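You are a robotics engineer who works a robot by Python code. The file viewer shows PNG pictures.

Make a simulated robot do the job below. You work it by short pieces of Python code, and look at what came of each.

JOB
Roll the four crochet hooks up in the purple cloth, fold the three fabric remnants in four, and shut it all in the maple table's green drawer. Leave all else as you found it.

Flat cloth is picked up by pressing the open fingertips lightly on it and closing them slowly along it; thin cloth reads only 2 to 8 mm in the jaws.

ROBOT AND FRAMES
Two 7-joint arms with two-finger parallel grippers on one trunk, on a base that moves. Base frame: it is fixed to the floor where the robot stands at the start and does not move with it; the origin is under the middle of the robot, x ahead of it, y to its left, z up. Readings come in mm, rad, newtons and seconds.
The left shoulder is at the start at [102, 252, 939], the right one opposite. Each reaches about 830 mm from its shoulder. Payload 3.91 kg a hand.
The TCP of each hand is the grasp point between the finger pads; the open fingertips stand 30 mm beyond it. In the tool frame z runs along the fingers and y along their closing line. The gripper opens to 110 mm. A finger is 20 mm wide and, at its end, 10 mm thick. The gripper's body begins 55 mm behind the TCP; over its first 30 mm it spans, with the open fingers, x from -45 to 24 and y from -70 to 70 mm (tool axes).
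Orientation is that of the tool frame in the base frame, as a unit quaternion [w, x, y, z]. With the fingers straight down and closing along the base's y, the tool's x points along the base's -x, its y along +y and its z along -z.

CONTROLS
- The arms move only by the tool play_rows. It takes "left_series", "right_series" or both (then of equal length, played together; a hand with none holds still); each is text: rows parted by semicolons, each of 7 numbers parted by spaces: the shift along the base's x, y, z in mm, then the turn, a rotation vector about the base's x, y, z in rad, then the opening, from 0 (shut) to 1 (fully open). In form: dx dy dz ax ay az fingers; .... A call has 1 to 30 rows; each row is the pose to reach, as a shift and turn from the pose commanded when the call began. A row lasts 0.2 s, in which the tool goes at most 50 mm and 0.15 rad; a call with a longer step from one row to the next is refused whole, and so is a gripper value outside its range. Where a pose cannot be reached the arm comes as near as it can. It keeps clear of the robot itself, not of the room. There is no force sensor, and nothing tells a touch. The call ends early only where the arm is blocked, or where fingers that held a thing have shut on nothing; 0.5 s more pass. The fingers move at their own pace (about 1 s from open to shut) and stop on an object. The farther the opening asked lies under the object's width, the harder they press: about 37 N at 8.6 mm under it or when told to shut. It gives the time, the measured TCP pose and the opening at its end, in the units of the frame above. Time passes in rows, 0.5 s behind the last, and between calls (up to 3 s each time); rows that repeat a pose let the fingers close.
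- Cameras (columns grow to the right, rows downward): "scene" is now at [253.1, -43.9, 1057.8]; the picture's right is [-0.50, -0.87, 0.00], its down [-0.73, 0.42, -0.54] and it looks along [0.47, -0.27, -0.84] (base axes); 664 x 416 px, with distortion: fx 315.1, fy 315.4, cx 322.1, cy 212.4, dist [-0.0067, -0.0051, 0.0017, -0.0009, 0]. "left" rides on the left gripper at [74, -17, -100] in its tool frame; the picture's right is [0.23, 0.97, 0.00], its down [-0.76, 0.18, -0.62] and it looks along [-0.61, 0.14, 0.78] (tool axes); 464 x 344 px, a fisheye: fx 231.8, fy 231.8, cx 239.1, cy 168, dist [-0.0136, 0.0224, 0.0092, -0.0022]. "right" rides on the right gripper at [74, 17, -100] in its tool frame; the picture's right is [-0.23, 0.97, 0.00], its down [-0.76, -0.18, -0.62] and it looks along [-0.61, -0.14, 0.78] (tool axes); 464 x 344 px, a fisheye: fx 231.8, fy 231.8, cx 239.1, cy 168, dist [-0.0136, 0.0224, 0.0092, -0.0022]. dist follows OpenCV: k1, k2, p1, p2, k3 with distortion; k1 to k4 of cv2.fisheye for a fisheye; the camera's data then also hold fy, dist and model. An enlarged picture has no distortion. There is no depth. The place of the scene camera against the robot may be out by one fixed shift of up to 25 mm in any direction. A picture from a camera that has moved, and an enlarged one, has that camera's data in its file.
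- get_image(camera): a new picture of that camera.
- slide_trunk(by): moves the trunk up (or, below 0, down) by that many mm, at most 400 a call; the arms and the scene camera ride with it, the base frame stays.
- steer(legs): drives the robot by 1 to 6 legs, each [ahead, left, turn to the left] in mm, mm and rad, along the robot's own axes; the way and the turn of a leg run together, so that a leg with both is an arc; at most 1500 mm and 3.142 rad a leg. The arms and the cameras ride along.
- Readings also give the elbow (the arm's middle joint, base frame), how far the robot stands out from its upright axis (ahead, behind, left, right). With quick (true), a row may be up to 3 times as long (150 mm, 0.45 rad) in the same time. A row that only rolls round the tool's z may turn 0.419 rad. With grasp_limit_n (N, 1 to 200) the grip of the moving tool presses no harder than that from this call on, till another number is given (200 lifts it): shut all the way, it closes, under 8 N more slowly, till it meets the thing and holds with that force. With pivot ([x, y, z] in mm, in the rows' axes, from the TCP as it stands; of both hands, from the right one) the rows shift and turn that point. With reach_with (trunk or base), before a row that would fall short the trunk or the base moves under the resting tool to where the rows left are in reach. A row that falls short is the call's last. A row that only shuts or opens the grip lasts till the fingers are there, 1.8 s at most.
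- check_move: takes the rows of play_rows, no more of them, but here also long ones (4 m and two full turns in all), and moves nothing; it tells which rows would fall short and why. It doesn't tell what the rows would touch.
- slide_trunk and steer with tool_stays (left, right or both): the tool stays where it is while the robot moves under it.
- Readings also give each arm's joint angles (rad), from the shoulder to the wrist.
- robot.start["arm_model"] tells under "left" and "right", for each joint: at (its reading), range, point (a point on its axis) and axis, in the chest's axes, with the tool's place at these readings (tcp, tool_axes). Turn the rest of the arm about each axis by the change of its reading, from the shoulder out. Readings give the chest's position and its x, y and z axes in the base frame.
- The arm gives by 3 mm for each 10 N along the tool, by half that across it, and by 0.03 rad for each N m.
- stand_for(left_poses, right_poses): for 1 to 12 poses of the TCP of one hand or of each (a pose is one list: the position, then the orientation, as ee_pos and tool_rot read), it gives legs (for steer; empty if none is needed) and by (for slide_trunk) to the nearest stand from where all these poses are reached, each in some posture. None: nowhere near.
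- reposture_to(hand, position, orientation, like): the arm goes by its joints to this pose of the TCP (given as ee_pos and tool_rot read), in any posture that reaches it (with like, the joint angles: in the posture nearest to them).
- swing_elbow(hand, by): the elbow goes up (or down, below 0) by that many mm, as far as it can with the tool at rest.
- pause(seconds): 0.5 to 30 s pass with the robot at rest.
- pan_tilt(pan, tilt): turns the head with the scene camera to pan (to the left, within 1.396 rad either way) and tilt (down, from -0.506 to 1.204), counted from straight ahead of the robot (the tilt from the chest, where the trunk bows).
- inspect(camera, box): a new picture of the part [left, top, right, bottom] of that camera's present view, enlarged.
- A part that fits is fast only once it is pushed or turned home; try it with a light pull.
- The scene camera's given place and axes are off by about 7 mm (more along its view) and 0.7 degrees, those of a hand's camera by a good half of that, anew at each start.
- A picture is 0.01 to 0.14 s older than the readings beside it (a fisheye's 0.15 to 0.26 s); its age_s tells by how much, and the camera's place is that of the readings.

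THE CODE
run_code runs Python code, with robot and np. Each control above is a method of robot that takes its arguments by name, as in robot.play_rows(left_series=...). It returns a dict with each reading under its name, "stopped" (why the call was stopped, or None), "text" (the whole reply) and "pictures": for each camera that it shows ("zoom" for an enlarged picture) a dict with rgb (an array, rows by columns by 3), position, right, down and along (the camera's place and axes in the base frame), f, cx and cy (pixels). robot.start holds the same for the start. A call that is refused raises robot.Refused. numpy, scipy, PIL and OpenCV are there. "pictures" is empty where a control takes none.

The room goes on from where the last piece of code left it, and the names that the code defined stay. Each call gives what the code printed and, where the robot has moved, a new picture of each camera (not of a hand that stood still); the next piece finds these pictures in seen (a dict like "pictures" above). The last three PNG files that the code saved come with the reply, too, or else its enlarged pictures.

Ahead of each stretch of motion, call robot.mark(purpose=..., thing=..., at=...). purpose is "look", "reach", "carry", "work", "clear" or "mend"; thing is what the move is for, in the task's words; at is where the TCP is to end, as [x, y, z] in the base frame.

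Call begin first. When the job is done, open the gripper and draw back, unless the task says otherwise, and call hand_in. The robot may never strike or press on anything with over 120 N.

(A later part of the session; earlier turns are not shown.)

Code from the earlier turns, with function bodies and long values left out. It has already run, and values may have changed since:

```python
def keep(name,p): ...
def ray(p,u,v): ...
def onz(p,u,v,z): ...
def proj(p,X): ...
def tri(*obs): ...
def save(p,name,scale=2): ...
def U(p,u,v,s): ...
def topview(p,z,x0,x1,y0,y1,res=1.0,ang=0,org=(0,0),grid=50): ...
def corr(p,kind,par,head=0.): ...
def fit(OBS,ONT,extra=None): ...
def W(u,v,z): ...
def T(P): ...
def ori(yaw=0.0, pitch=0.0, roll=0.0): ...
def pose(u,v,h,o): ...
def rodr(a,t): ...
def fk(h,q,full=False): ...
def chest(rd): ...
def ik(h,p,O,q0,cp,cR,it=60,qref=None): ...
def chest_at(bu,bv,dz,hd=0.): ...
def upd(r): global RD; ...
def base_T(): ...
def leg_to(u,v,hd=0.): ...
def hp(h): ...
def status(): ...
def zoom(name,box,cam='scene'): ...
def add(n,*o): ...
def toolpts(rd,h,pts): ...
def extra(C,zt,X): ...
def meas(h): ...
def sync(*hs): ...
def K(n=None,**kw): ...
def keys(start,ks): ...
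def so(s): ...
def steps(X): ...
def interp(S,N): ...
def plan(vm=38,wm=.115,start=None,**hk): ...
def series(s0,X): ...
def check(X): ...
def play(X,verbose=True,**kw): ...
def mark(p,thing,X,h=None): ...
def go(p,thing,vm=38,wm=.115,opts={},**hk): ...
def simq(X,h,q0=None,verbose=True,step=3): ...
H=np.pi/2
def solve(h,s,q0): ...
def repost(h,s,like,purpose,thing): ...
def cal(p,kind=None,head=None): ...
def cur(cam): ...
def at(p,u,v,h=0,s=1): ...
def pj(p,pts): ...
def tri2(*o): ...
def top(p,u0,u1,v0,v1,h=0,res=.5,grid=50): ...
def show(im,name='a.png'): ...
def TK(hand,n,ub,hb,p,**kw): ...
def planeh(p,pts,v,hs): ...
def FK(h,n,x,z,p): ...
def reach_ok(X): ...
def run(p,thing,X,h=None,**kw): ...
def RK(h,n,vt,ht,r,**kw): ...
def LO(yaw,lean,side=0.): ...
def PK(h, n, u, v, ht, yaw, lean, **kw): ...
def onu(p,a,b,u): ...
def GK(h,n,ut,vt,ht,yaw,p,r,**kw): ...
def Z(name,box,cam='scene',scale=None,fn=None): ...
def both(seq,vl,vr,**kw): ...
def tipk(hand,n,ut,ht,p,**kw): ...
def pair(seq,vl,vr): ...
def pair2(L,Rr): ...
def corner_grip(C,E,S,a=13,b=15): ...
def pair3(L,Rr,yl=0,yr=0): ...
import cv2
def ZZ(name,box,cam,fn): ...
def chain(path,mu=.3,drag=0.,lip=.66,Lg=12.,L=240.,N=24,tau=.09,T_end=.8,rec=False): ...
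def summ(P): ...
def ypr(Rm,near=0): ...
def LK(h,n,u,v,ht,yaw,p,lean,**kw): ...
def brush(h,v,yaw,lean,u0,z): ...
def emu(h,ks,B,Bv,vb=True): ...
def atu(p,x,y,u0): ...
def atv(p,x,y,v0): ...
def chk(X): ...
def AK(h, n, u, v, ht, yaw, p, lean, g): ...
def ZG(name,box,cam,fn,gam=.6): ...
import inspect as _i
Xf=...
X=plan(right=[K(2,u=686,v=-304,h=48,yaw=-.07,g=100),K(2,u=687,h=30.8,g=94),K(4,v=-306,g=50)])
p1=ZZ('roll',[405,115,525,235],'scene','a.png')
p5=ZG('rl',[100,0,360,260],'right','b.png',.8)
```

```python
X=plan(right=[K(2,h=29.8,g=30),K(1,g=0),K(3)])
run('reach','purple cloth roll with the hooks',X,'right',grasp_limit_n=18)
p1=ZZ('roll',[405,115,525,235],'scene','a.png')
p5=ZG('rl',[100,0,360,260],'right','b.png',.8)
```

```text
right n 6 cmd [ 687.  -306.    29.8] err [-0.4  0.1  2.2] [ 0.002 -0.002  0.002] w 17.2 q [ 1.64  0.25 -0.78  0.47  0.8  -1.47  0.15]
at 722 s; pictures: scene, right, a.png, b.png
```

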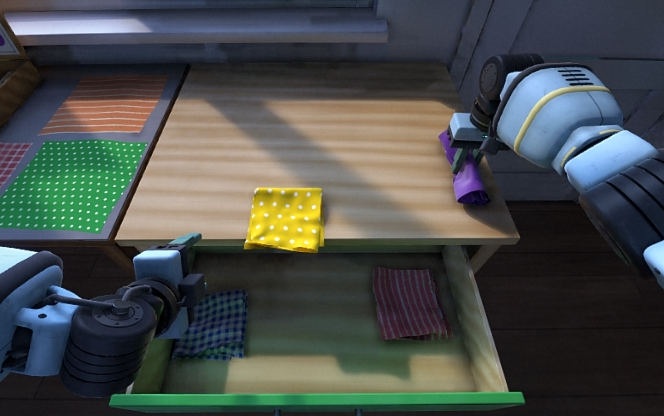

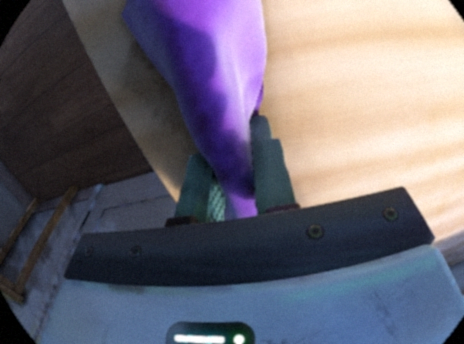

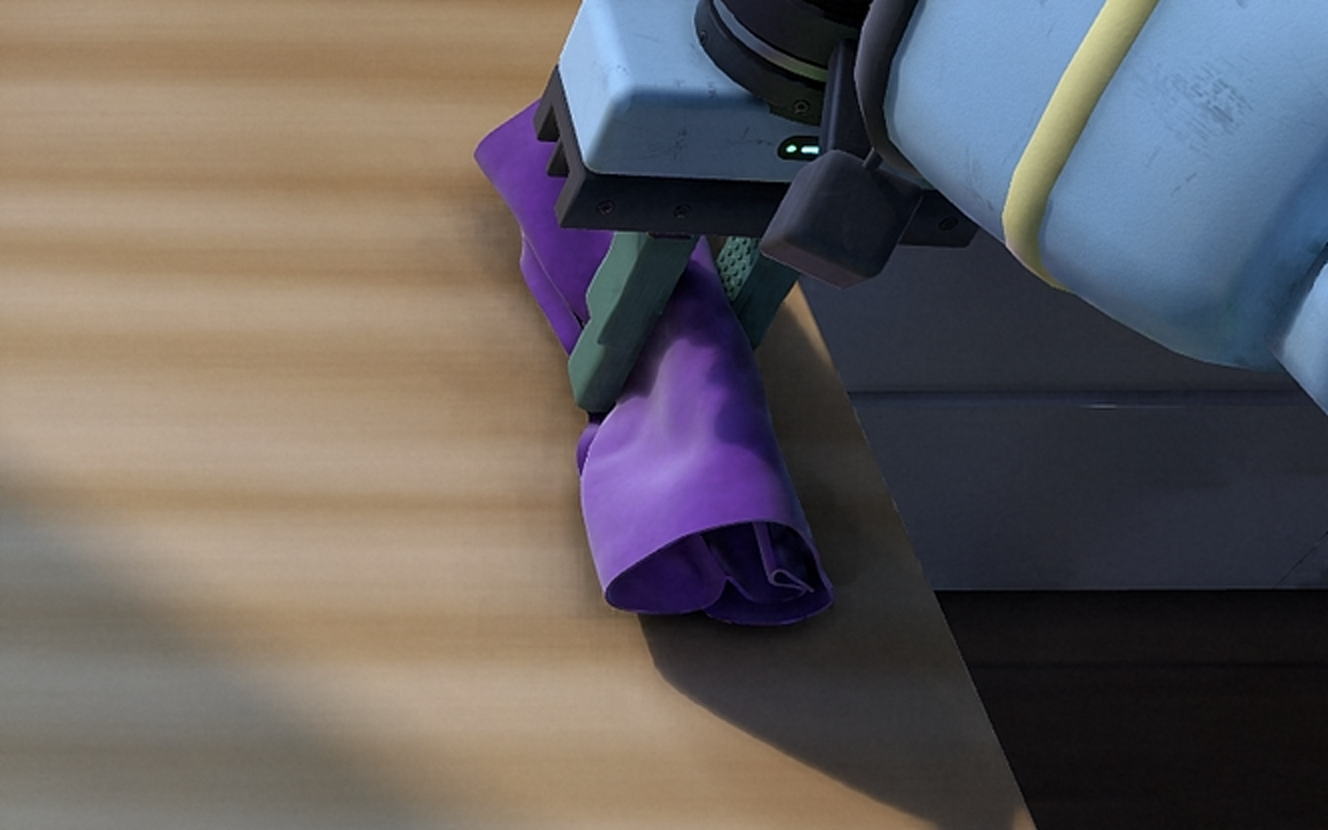

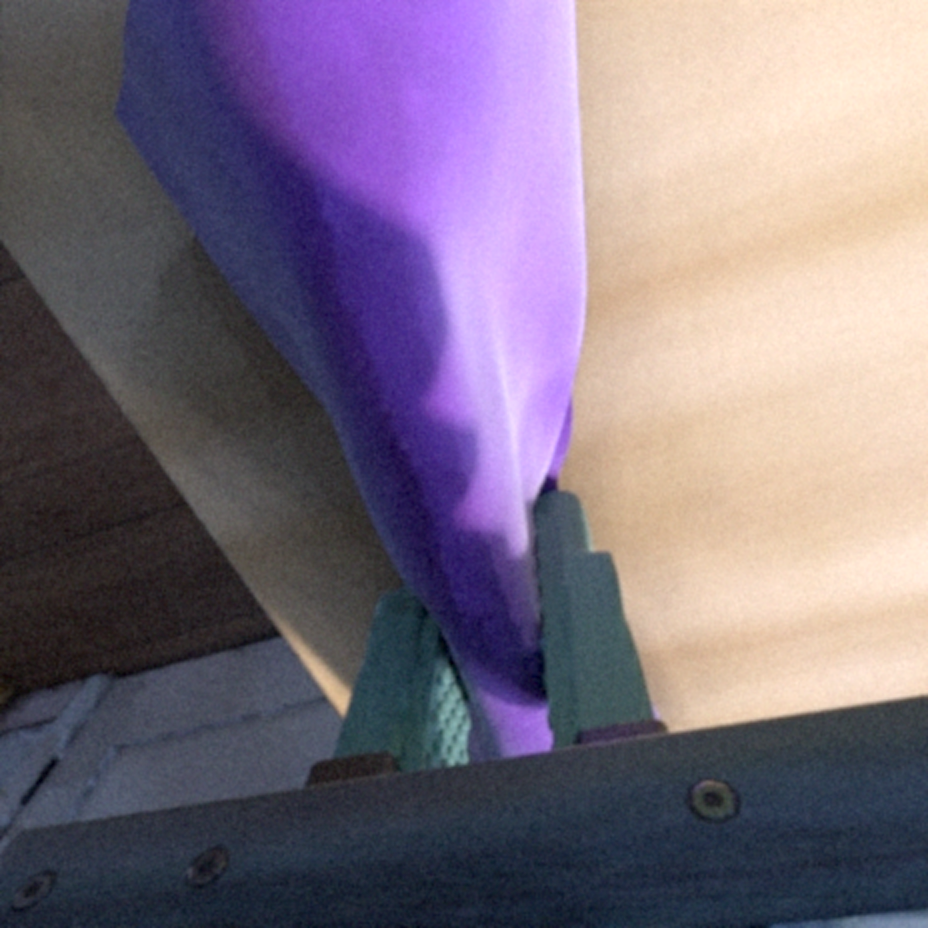

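```python
X=plan(right=[K(2,h=45),K(3,u=672,v=-285,h=92,yaw=-.04)])
run('carry','purple cloth roll with the hooks',X,'right')
p1=ZZ('roll',[405,105,535,235],'scene','a.png')
p5=ZG('rl',[80,0,380,300],'right','b.png',.8)
```

```text
right n 5 cmd [ 672. -285.   92.] err [-1.3  0.4 -0.1] [ 0.    -0.002 -0.002] w 17.2 q [ 1.6   0.37 -0.8   0.87  0.86 -1.69  0.33]
at 724 s; pictures: scene, right, a.png, b.png
```

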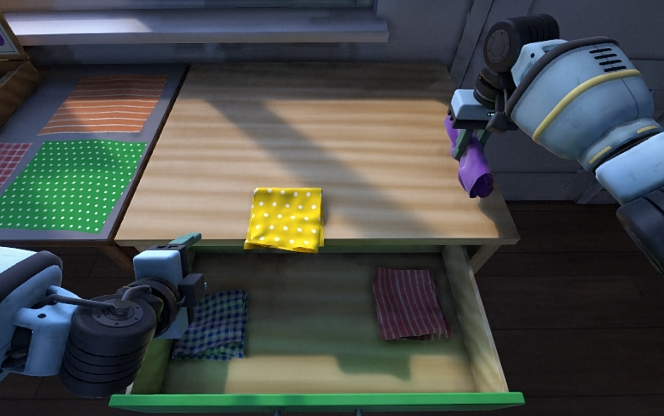

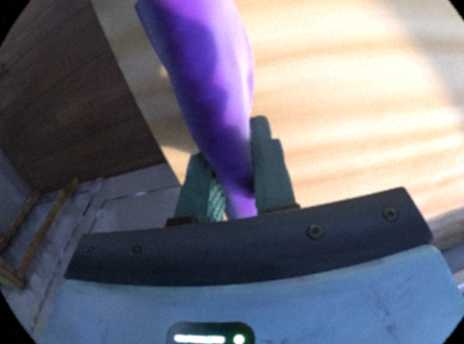

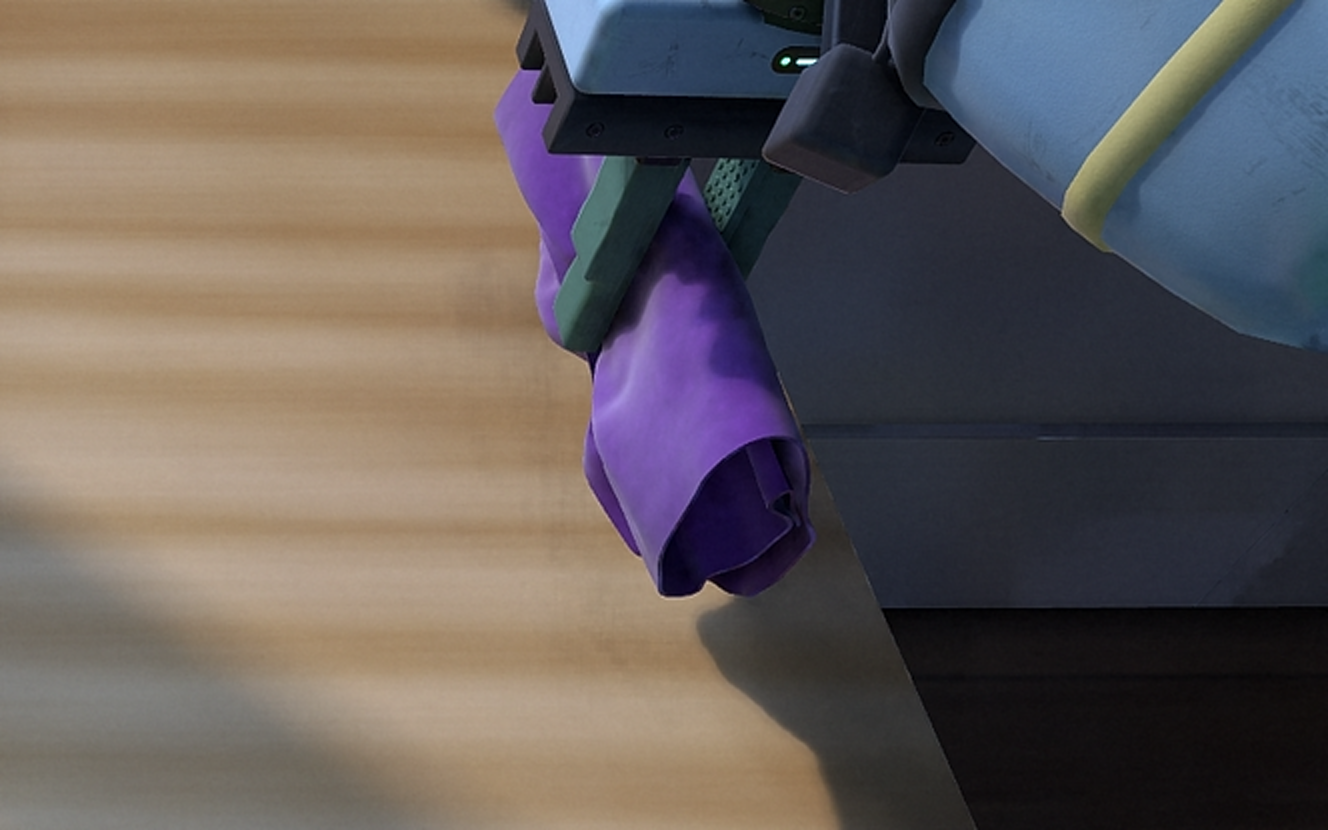

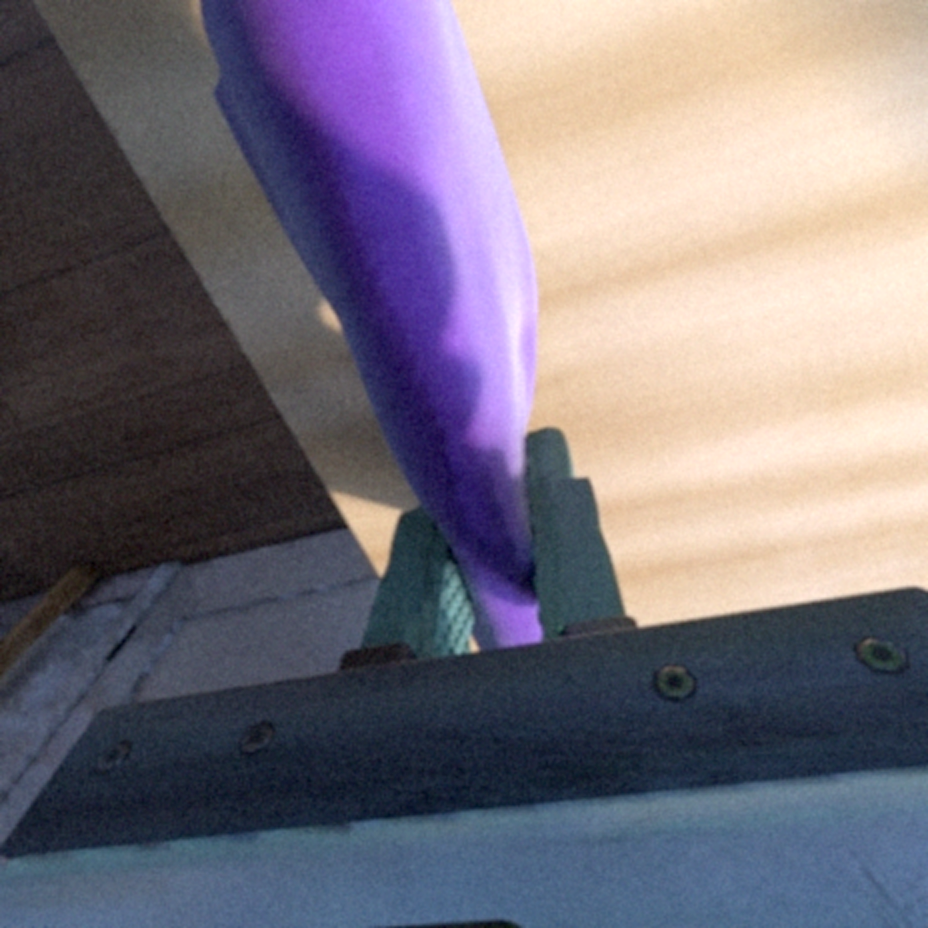

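```python
X=plan(right=[K(2,u=635,v=-255,h=100,yaw=-.02),K(5,u=490,v=-140,h=102,yaw=0.02),K(4,u=402,v=-72,h=80,yaw=.04),K(4,u=388,v=-52,h=0,yaw=.05,roll=.05)])
run('carry','purple cloth roll with the hooks',X,'right')
p1=ZG('roll',[280,230,420,390],'scene','a.png',.8)
p5=ZG('rl',[80,0,380,300],'right','b.png',.8)
p6=ZG('ll',[80,60,320,260],'left','c.png',.8)
```

```text
right n 15 cmd [388. -52.   0.] err [-1.  -0.6 -0.9] [-0.004 -0.002  0.003] w 17.2 q [ 1.34  0.44 -1.4   1.92  0.91 -1.58  1.36]
at 729 s; pictures: scene, right, a.png, b.png, c.png
```

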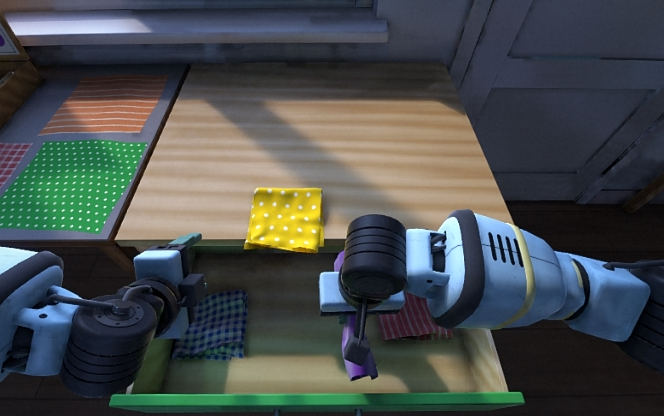

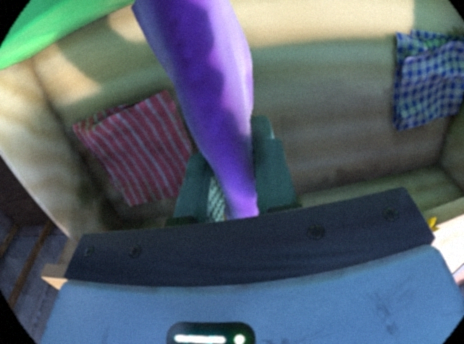

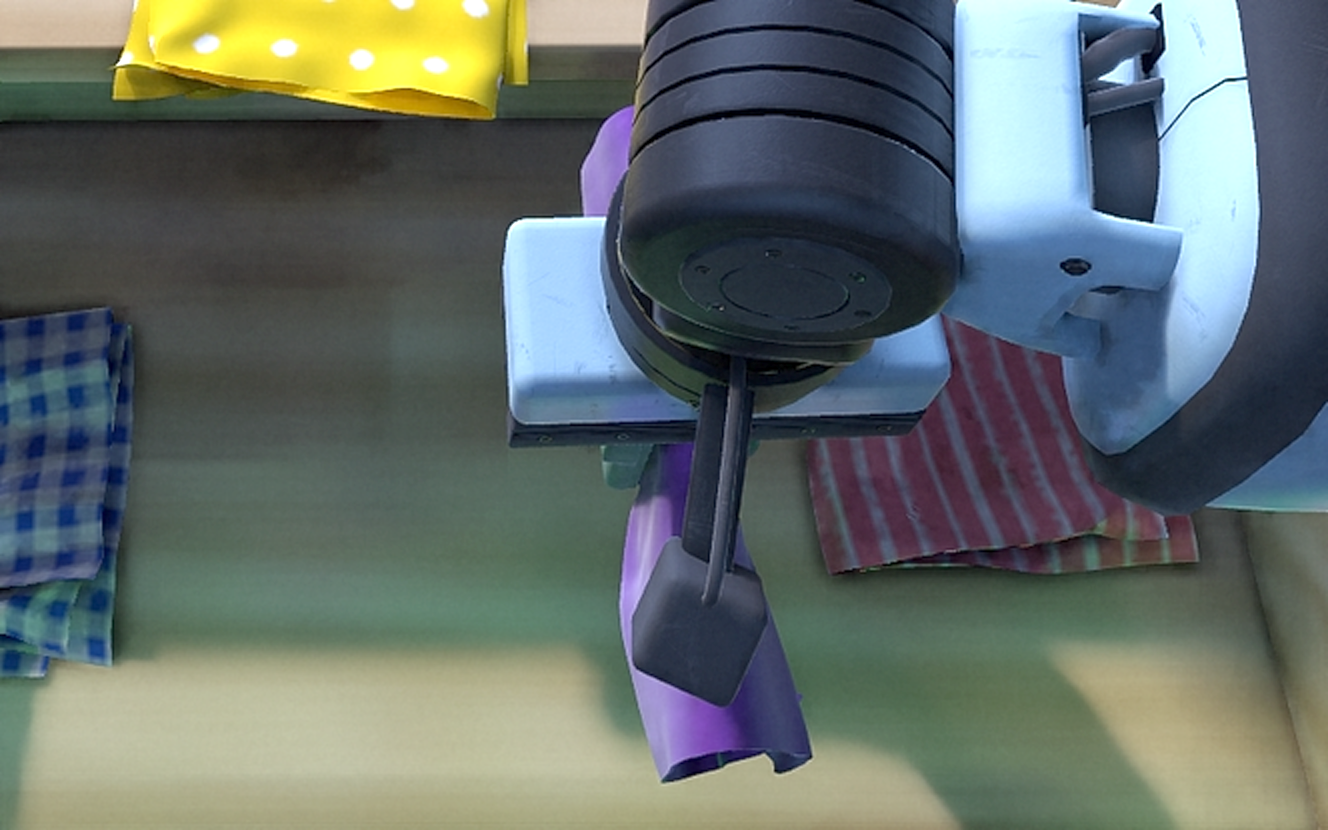

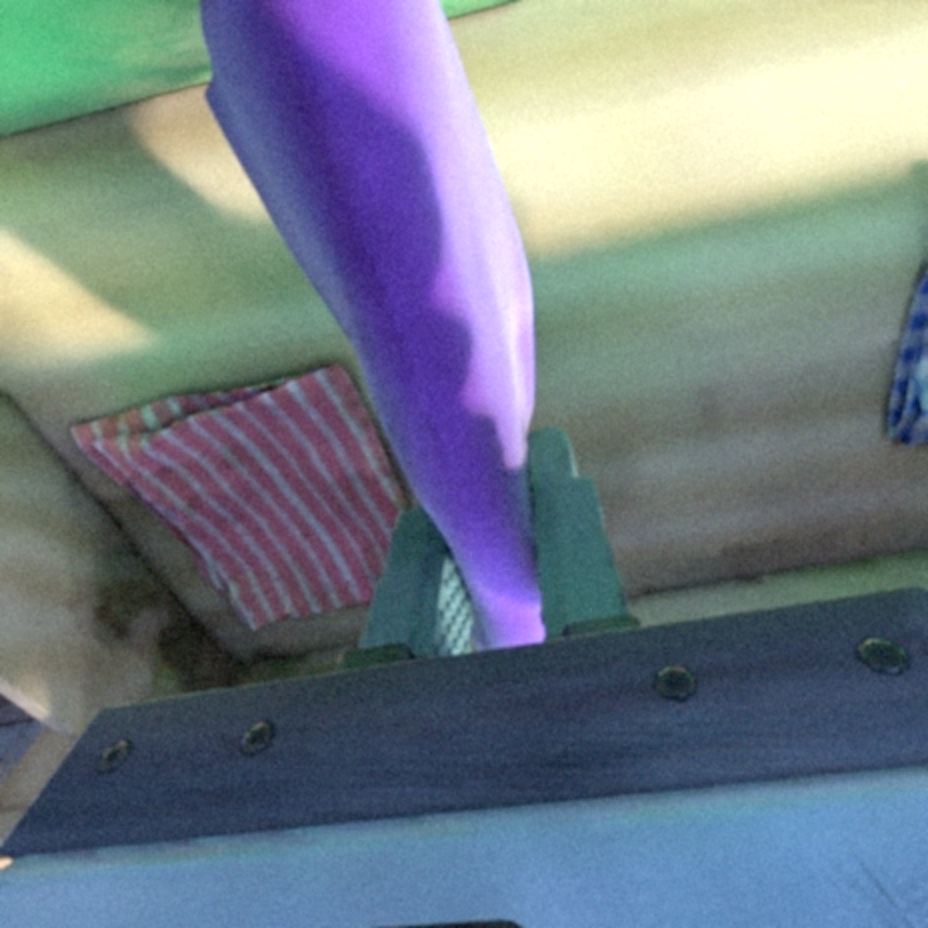

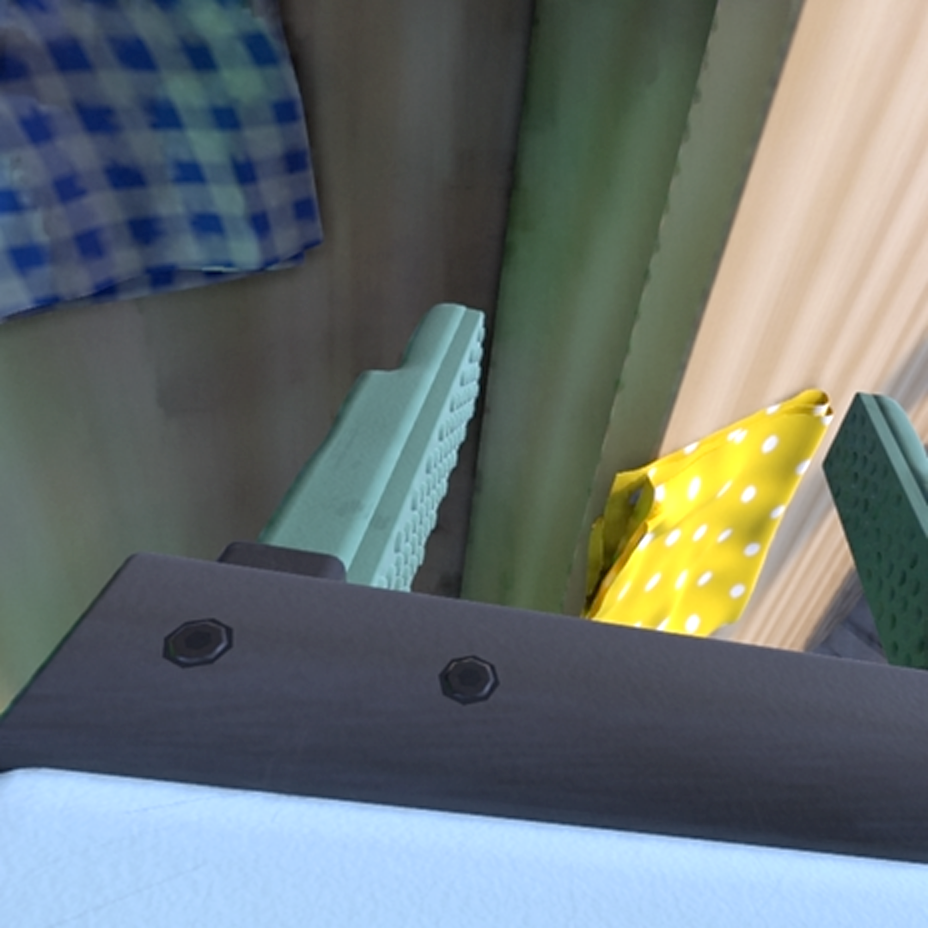

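```python
for nm,(x,y,h) in dict(nl=(662,778,-20),nr=(810,755,-20),fl=(615,112,-5)).items(): print(nm,at(p1,x/2,y/2,h))
X=plan(right=[GK('right',3,394,-14,-78,.02,0,.15),GK('right',2,397,-28,-101,0,0,.24),GK('right',3,400,-56,-119,-.02,0,.38),GK('right',2,400,-72,-124,-.02,0,.46)])
print(X['right'].round(2))
run('carry','purple cloth roll with the hooks',X,'right')
p1=ZG('roll',[280,230,420,390],'scene','a.png',.8)
p5=ZG('rl',[80,0,380,300],'right','b.png',.8)
```

```text
nl [292.9 -44.4 -20. ]
nr [298.7 -86.9 -20. ]
fl [497.7 -38.   -5. ]
[[388.   -52.     0.     0.05   0.     0.05   0.  ]
 [390.2  -33.15 -18.62   0.04   0.     0.08   0.  ]
 [392.2  -22.09 -35.28   0.03   0.     0.11   0.  ]
 [394.   -18.48 -49.94   0.02   0.     0.15   0.  ]
 [395.62 -24.49 -62.99   0.01   0.     0.19   0.  ]
 [397.   -35.13 -73.46   0.     0.     0.24   0.  ]
 [398.32 -45.38 -81.34  -0.01   0.     0.29   0.  ]
 [399.49 -56.55 -87.85  -0.02   0.     0.33   0.  ]
 [400.   -67.13 -92.74  -0.02   0.     0.38   0.  ]
 [400.   -76.55 -96.32  -0.02   0.     0.42   0.  ]
 [400.   -85.32 -98.72  -0.02   0.     0.46   0.  ]]
right n 10 cmd [400.  -85.3 -98.7] err [-1.  -0.2 -1. ] [ 0.003 -0.003  0.002] w 17.6 q [ 1.12  0.64 -1.35  1.72  1.02 -0.93  1.01]
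at 731 s; pictures: scene, right, a.png, b.png
```

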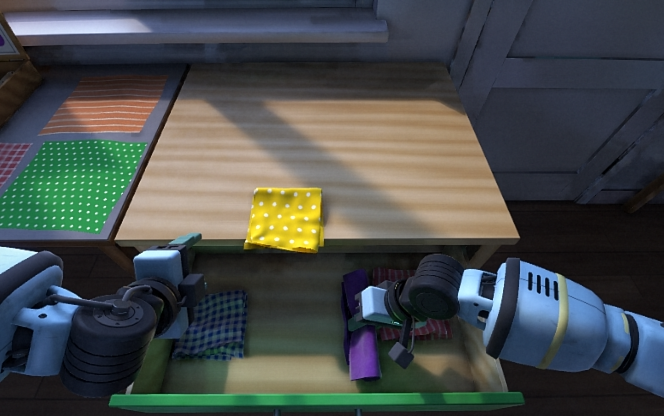

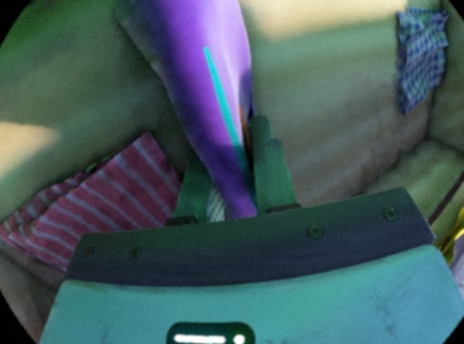

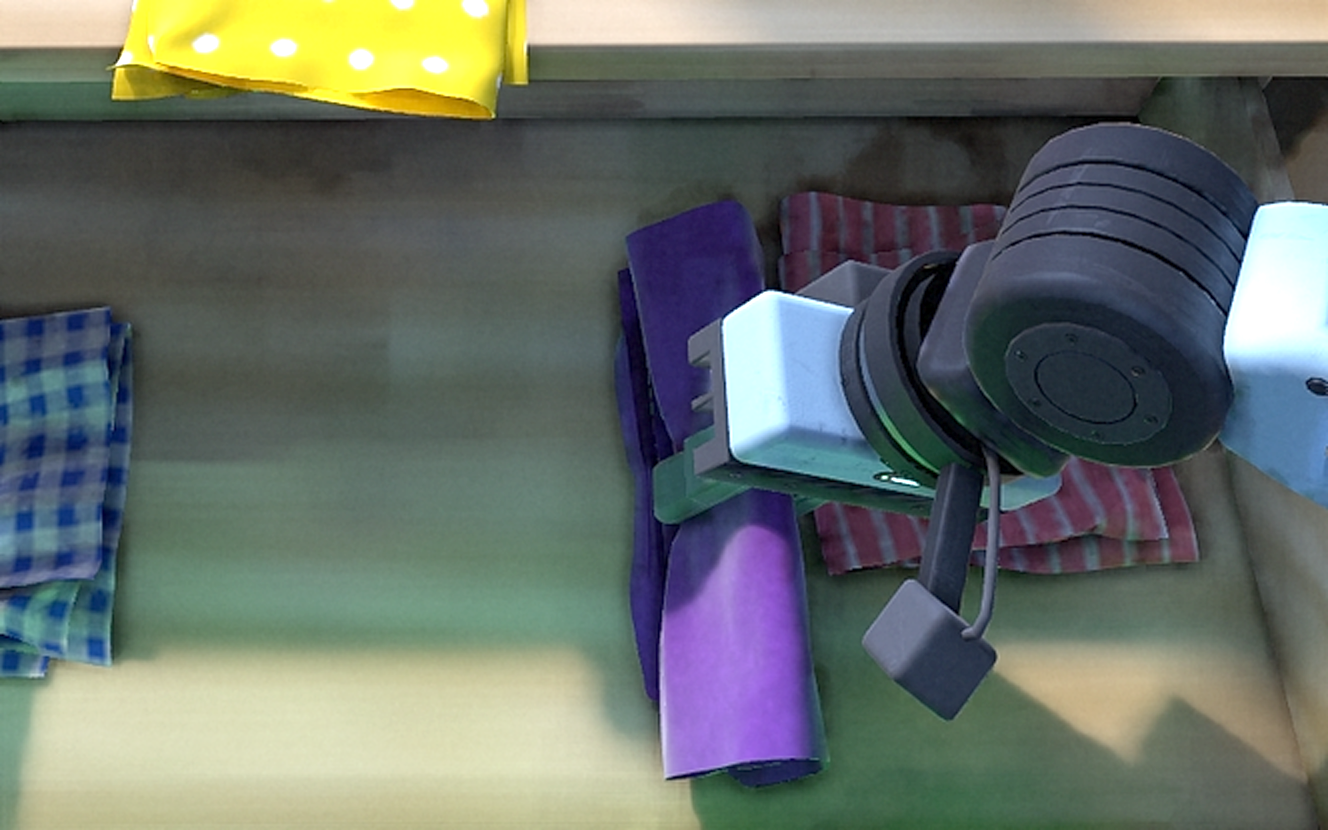

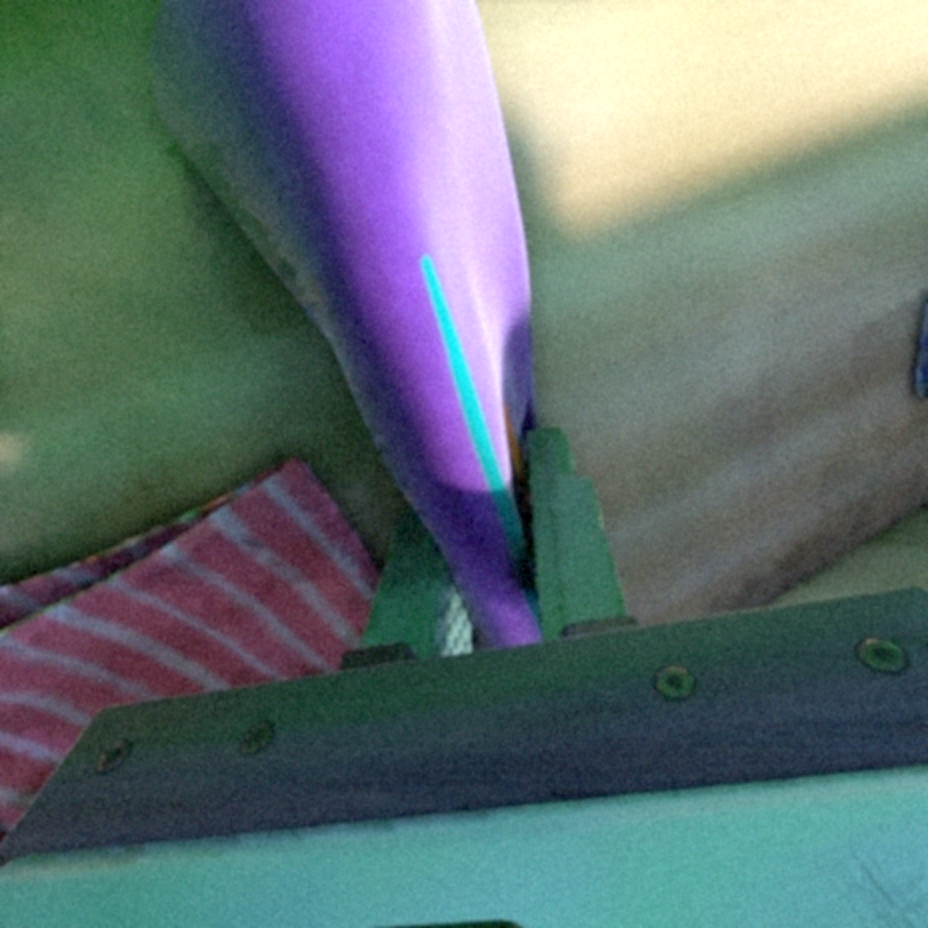

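```python
p1=ZG('roll',[330,300,400,390],'scene','a.png',.7)
p5=ZG('rl',[160,20,300,230],'right','b.png',.8)
r=robot.get_image(camera='right');print(r['pictures']['right'].get('age_s'));show(cv2.resize(r['pictures']['right']['rgb'],None,fx=2,fy=2,interpolation=cv2.INTER_CUBIC),'c.png')
```

```text
0.255
at 731 s; pictures: a.png, b.png, c.png
```

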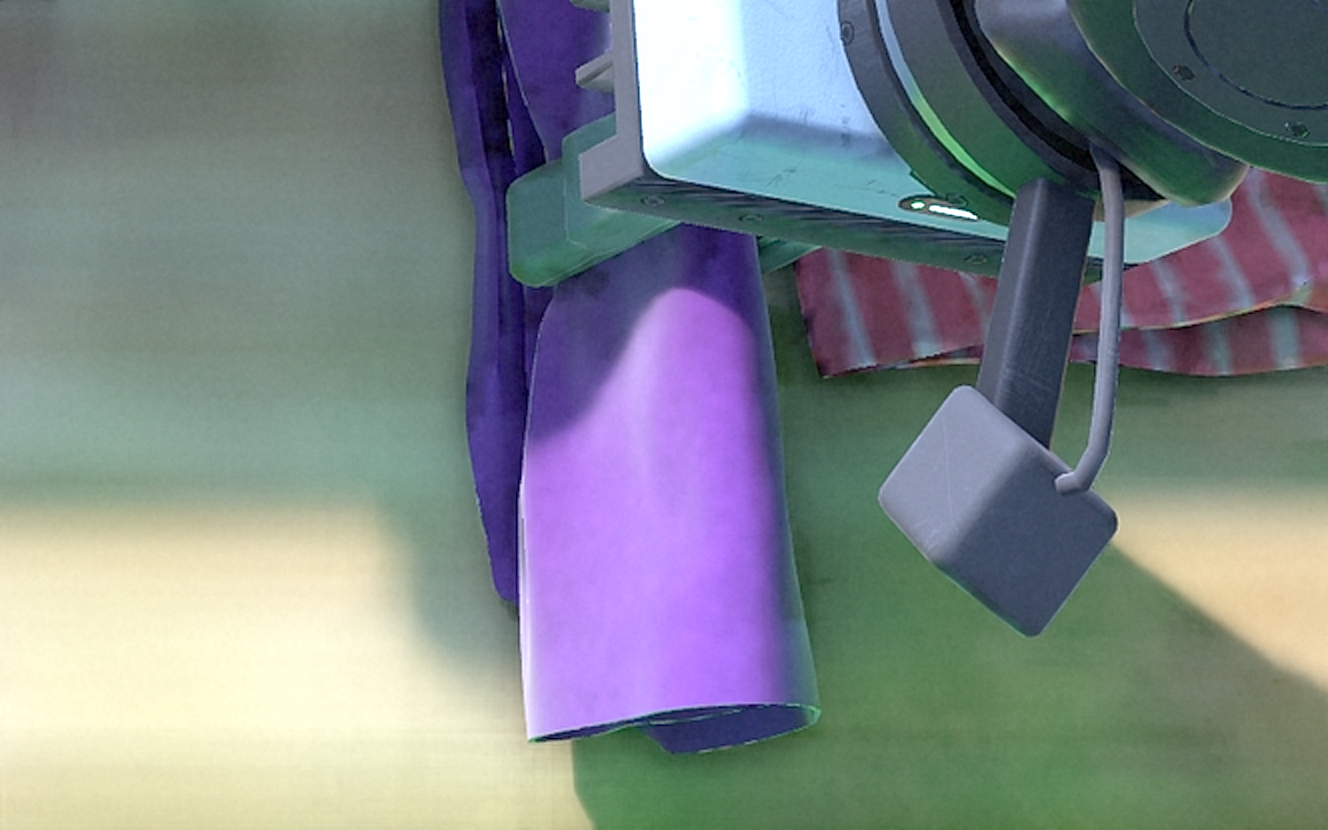

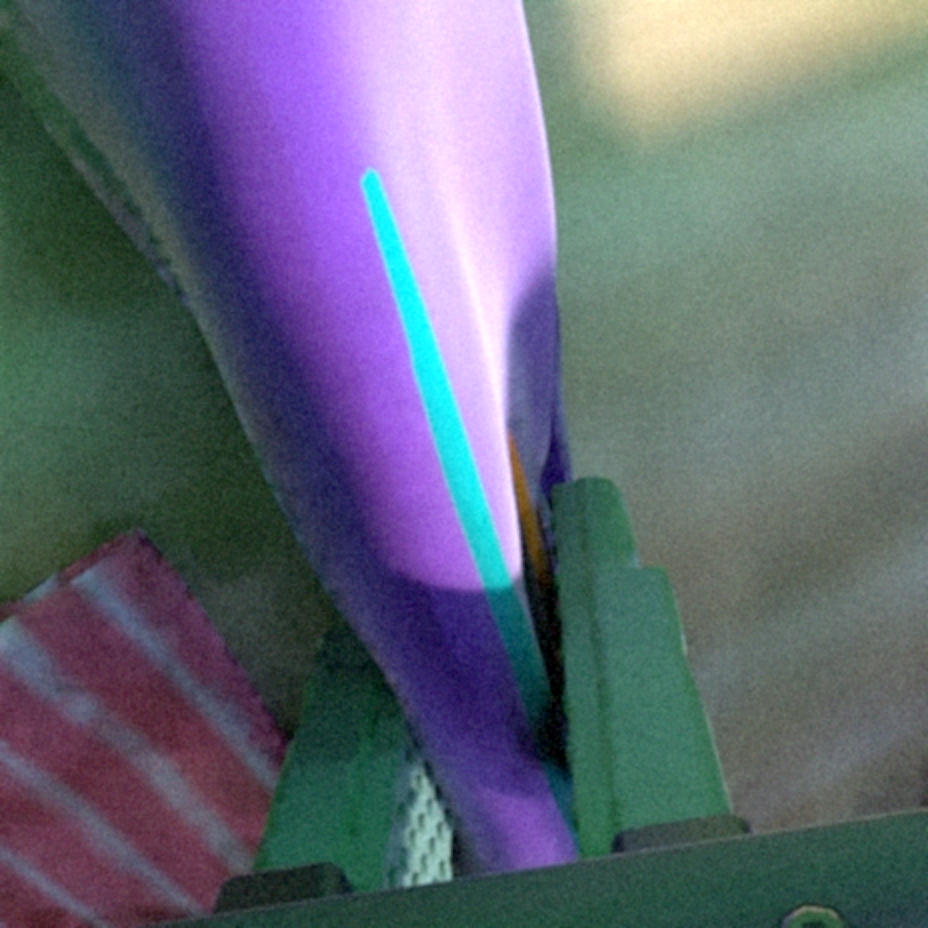

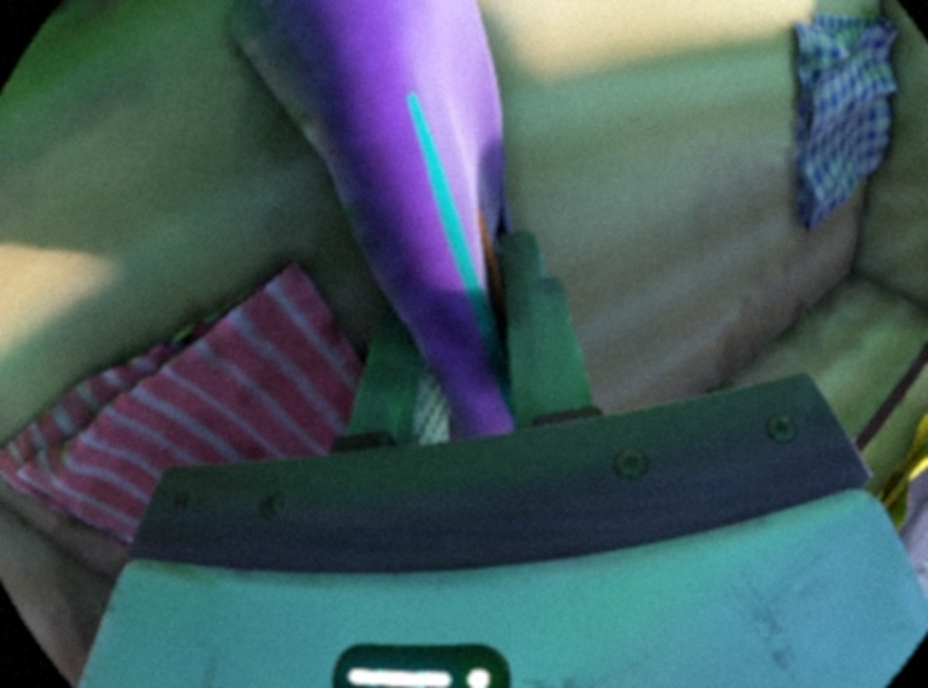

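```python
X=plan(right=[K(1,h=-99.5,g=22),K(2,g=31),K(3,dv=-26,h=-44,g=34),K(3,u=408,v=-128,h=25,yaw=.32,pitch=.15,roll=.25,g=50)])
run('clear','purple cloth roll with the hooks',X,'right',grasp_limit_n=200)
p1=ZG('roll',[300,255,420,395],'scene','a.png',.7)
p5=ZG('rl',[140,0,400,240],'right','b.png',.8)
```

```text
right n 11 cmd [ 408. -128.   25.] err [-1.3  0.3 -0.7] [ 0.002  0.003 -0.002] w 50.4 q [ 1.34  0.78 -1.37  2.13  0.88 -1.28  1.01]
at 739 s; pictures: scene, right, a.png, b.png
```

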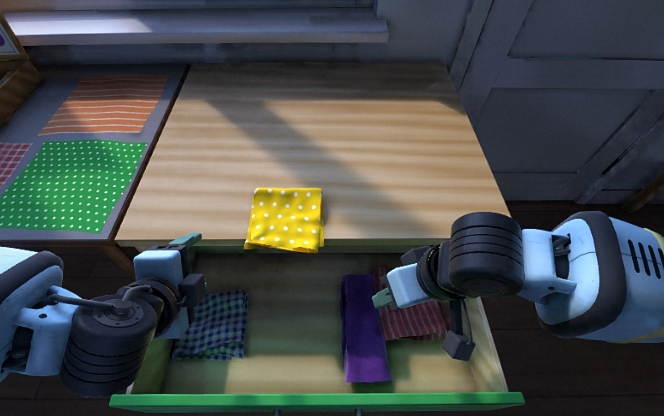

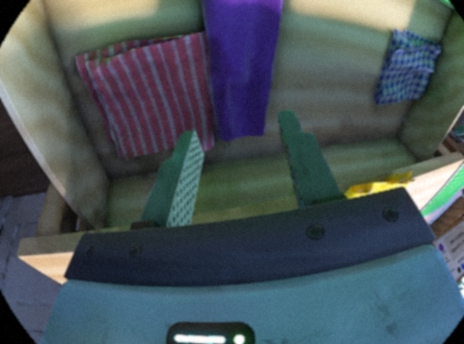

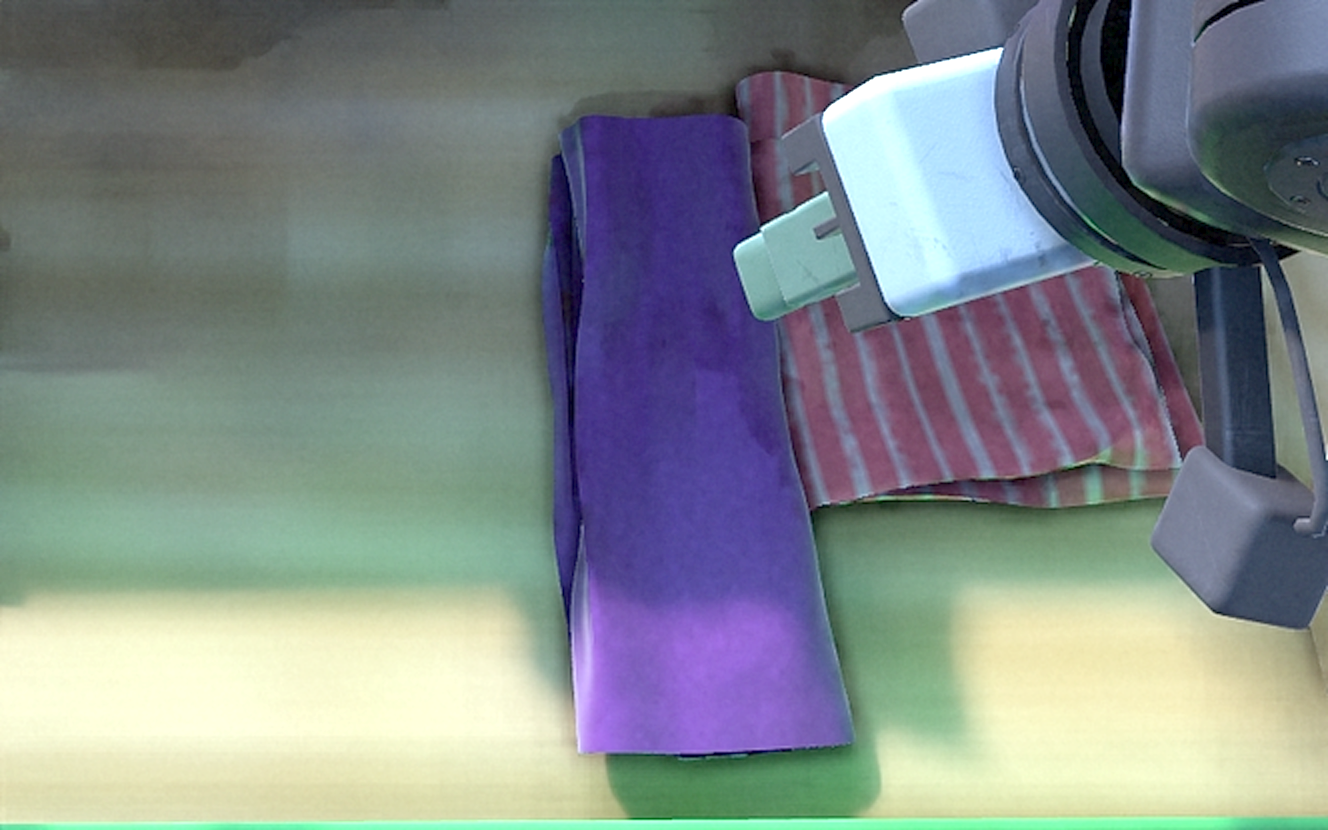

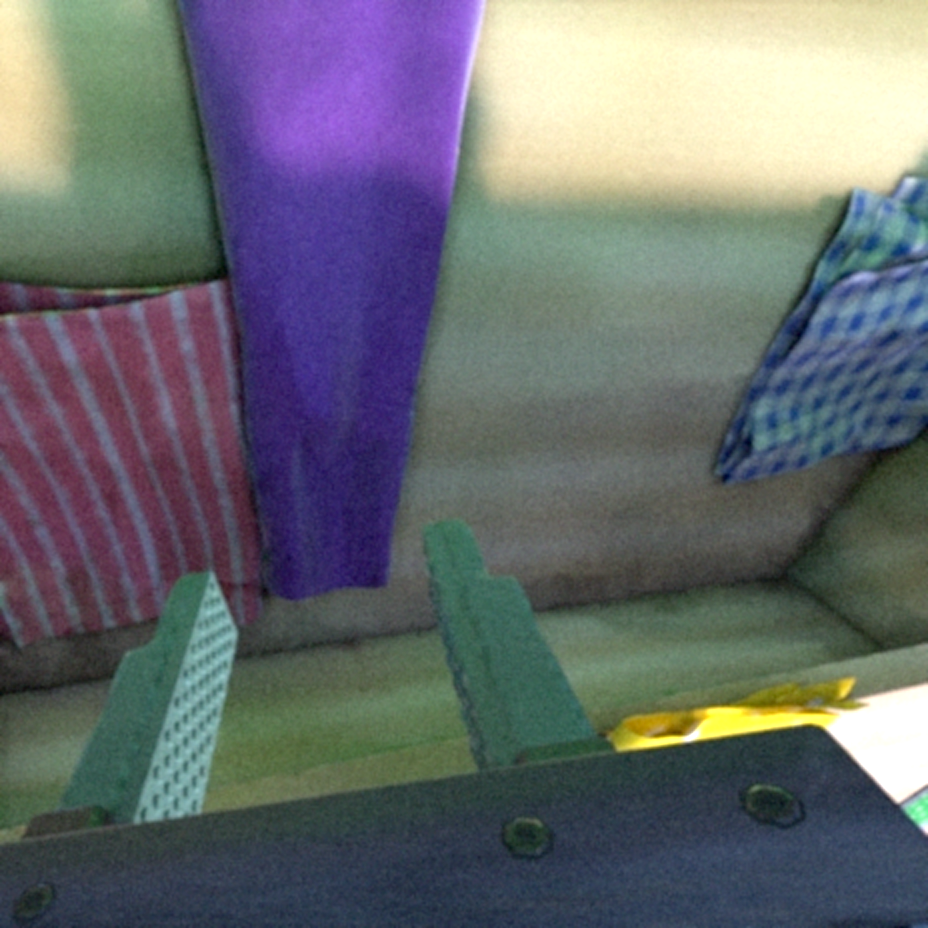

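```python
for nm,(x,y,h) in dict(nl=(580,750,-125),nr=(852,742,-125),fl=(562,135,-128),fr=(745,122,-125),ml=(543,290,-138),mr=(790,430,-128)).items(): print(nm,at(p1,x/2,y/2,h))
py=ZZ('yel',[230,178,340,262],'scene','a.png')
pg=ZG('gin',[160,275,270,370],'scene','b.png',.7)
p6=ZG('ll',[215,130,320,220],'left','c.png',.9)
```

```text
nl [ 304.6  -45.6 -125. ]
nr [ 306.5 -126.6 -125. ]
fl [ 501.6  -48.5 -128. ]
fr [ 505.  -114.3 -125. ]
ml [ 448.3  -40.2 -138. ]
mr [ 397.9 -118.9 -128. ]
at 739 s; pictures: a.png, b.png, c.png
```

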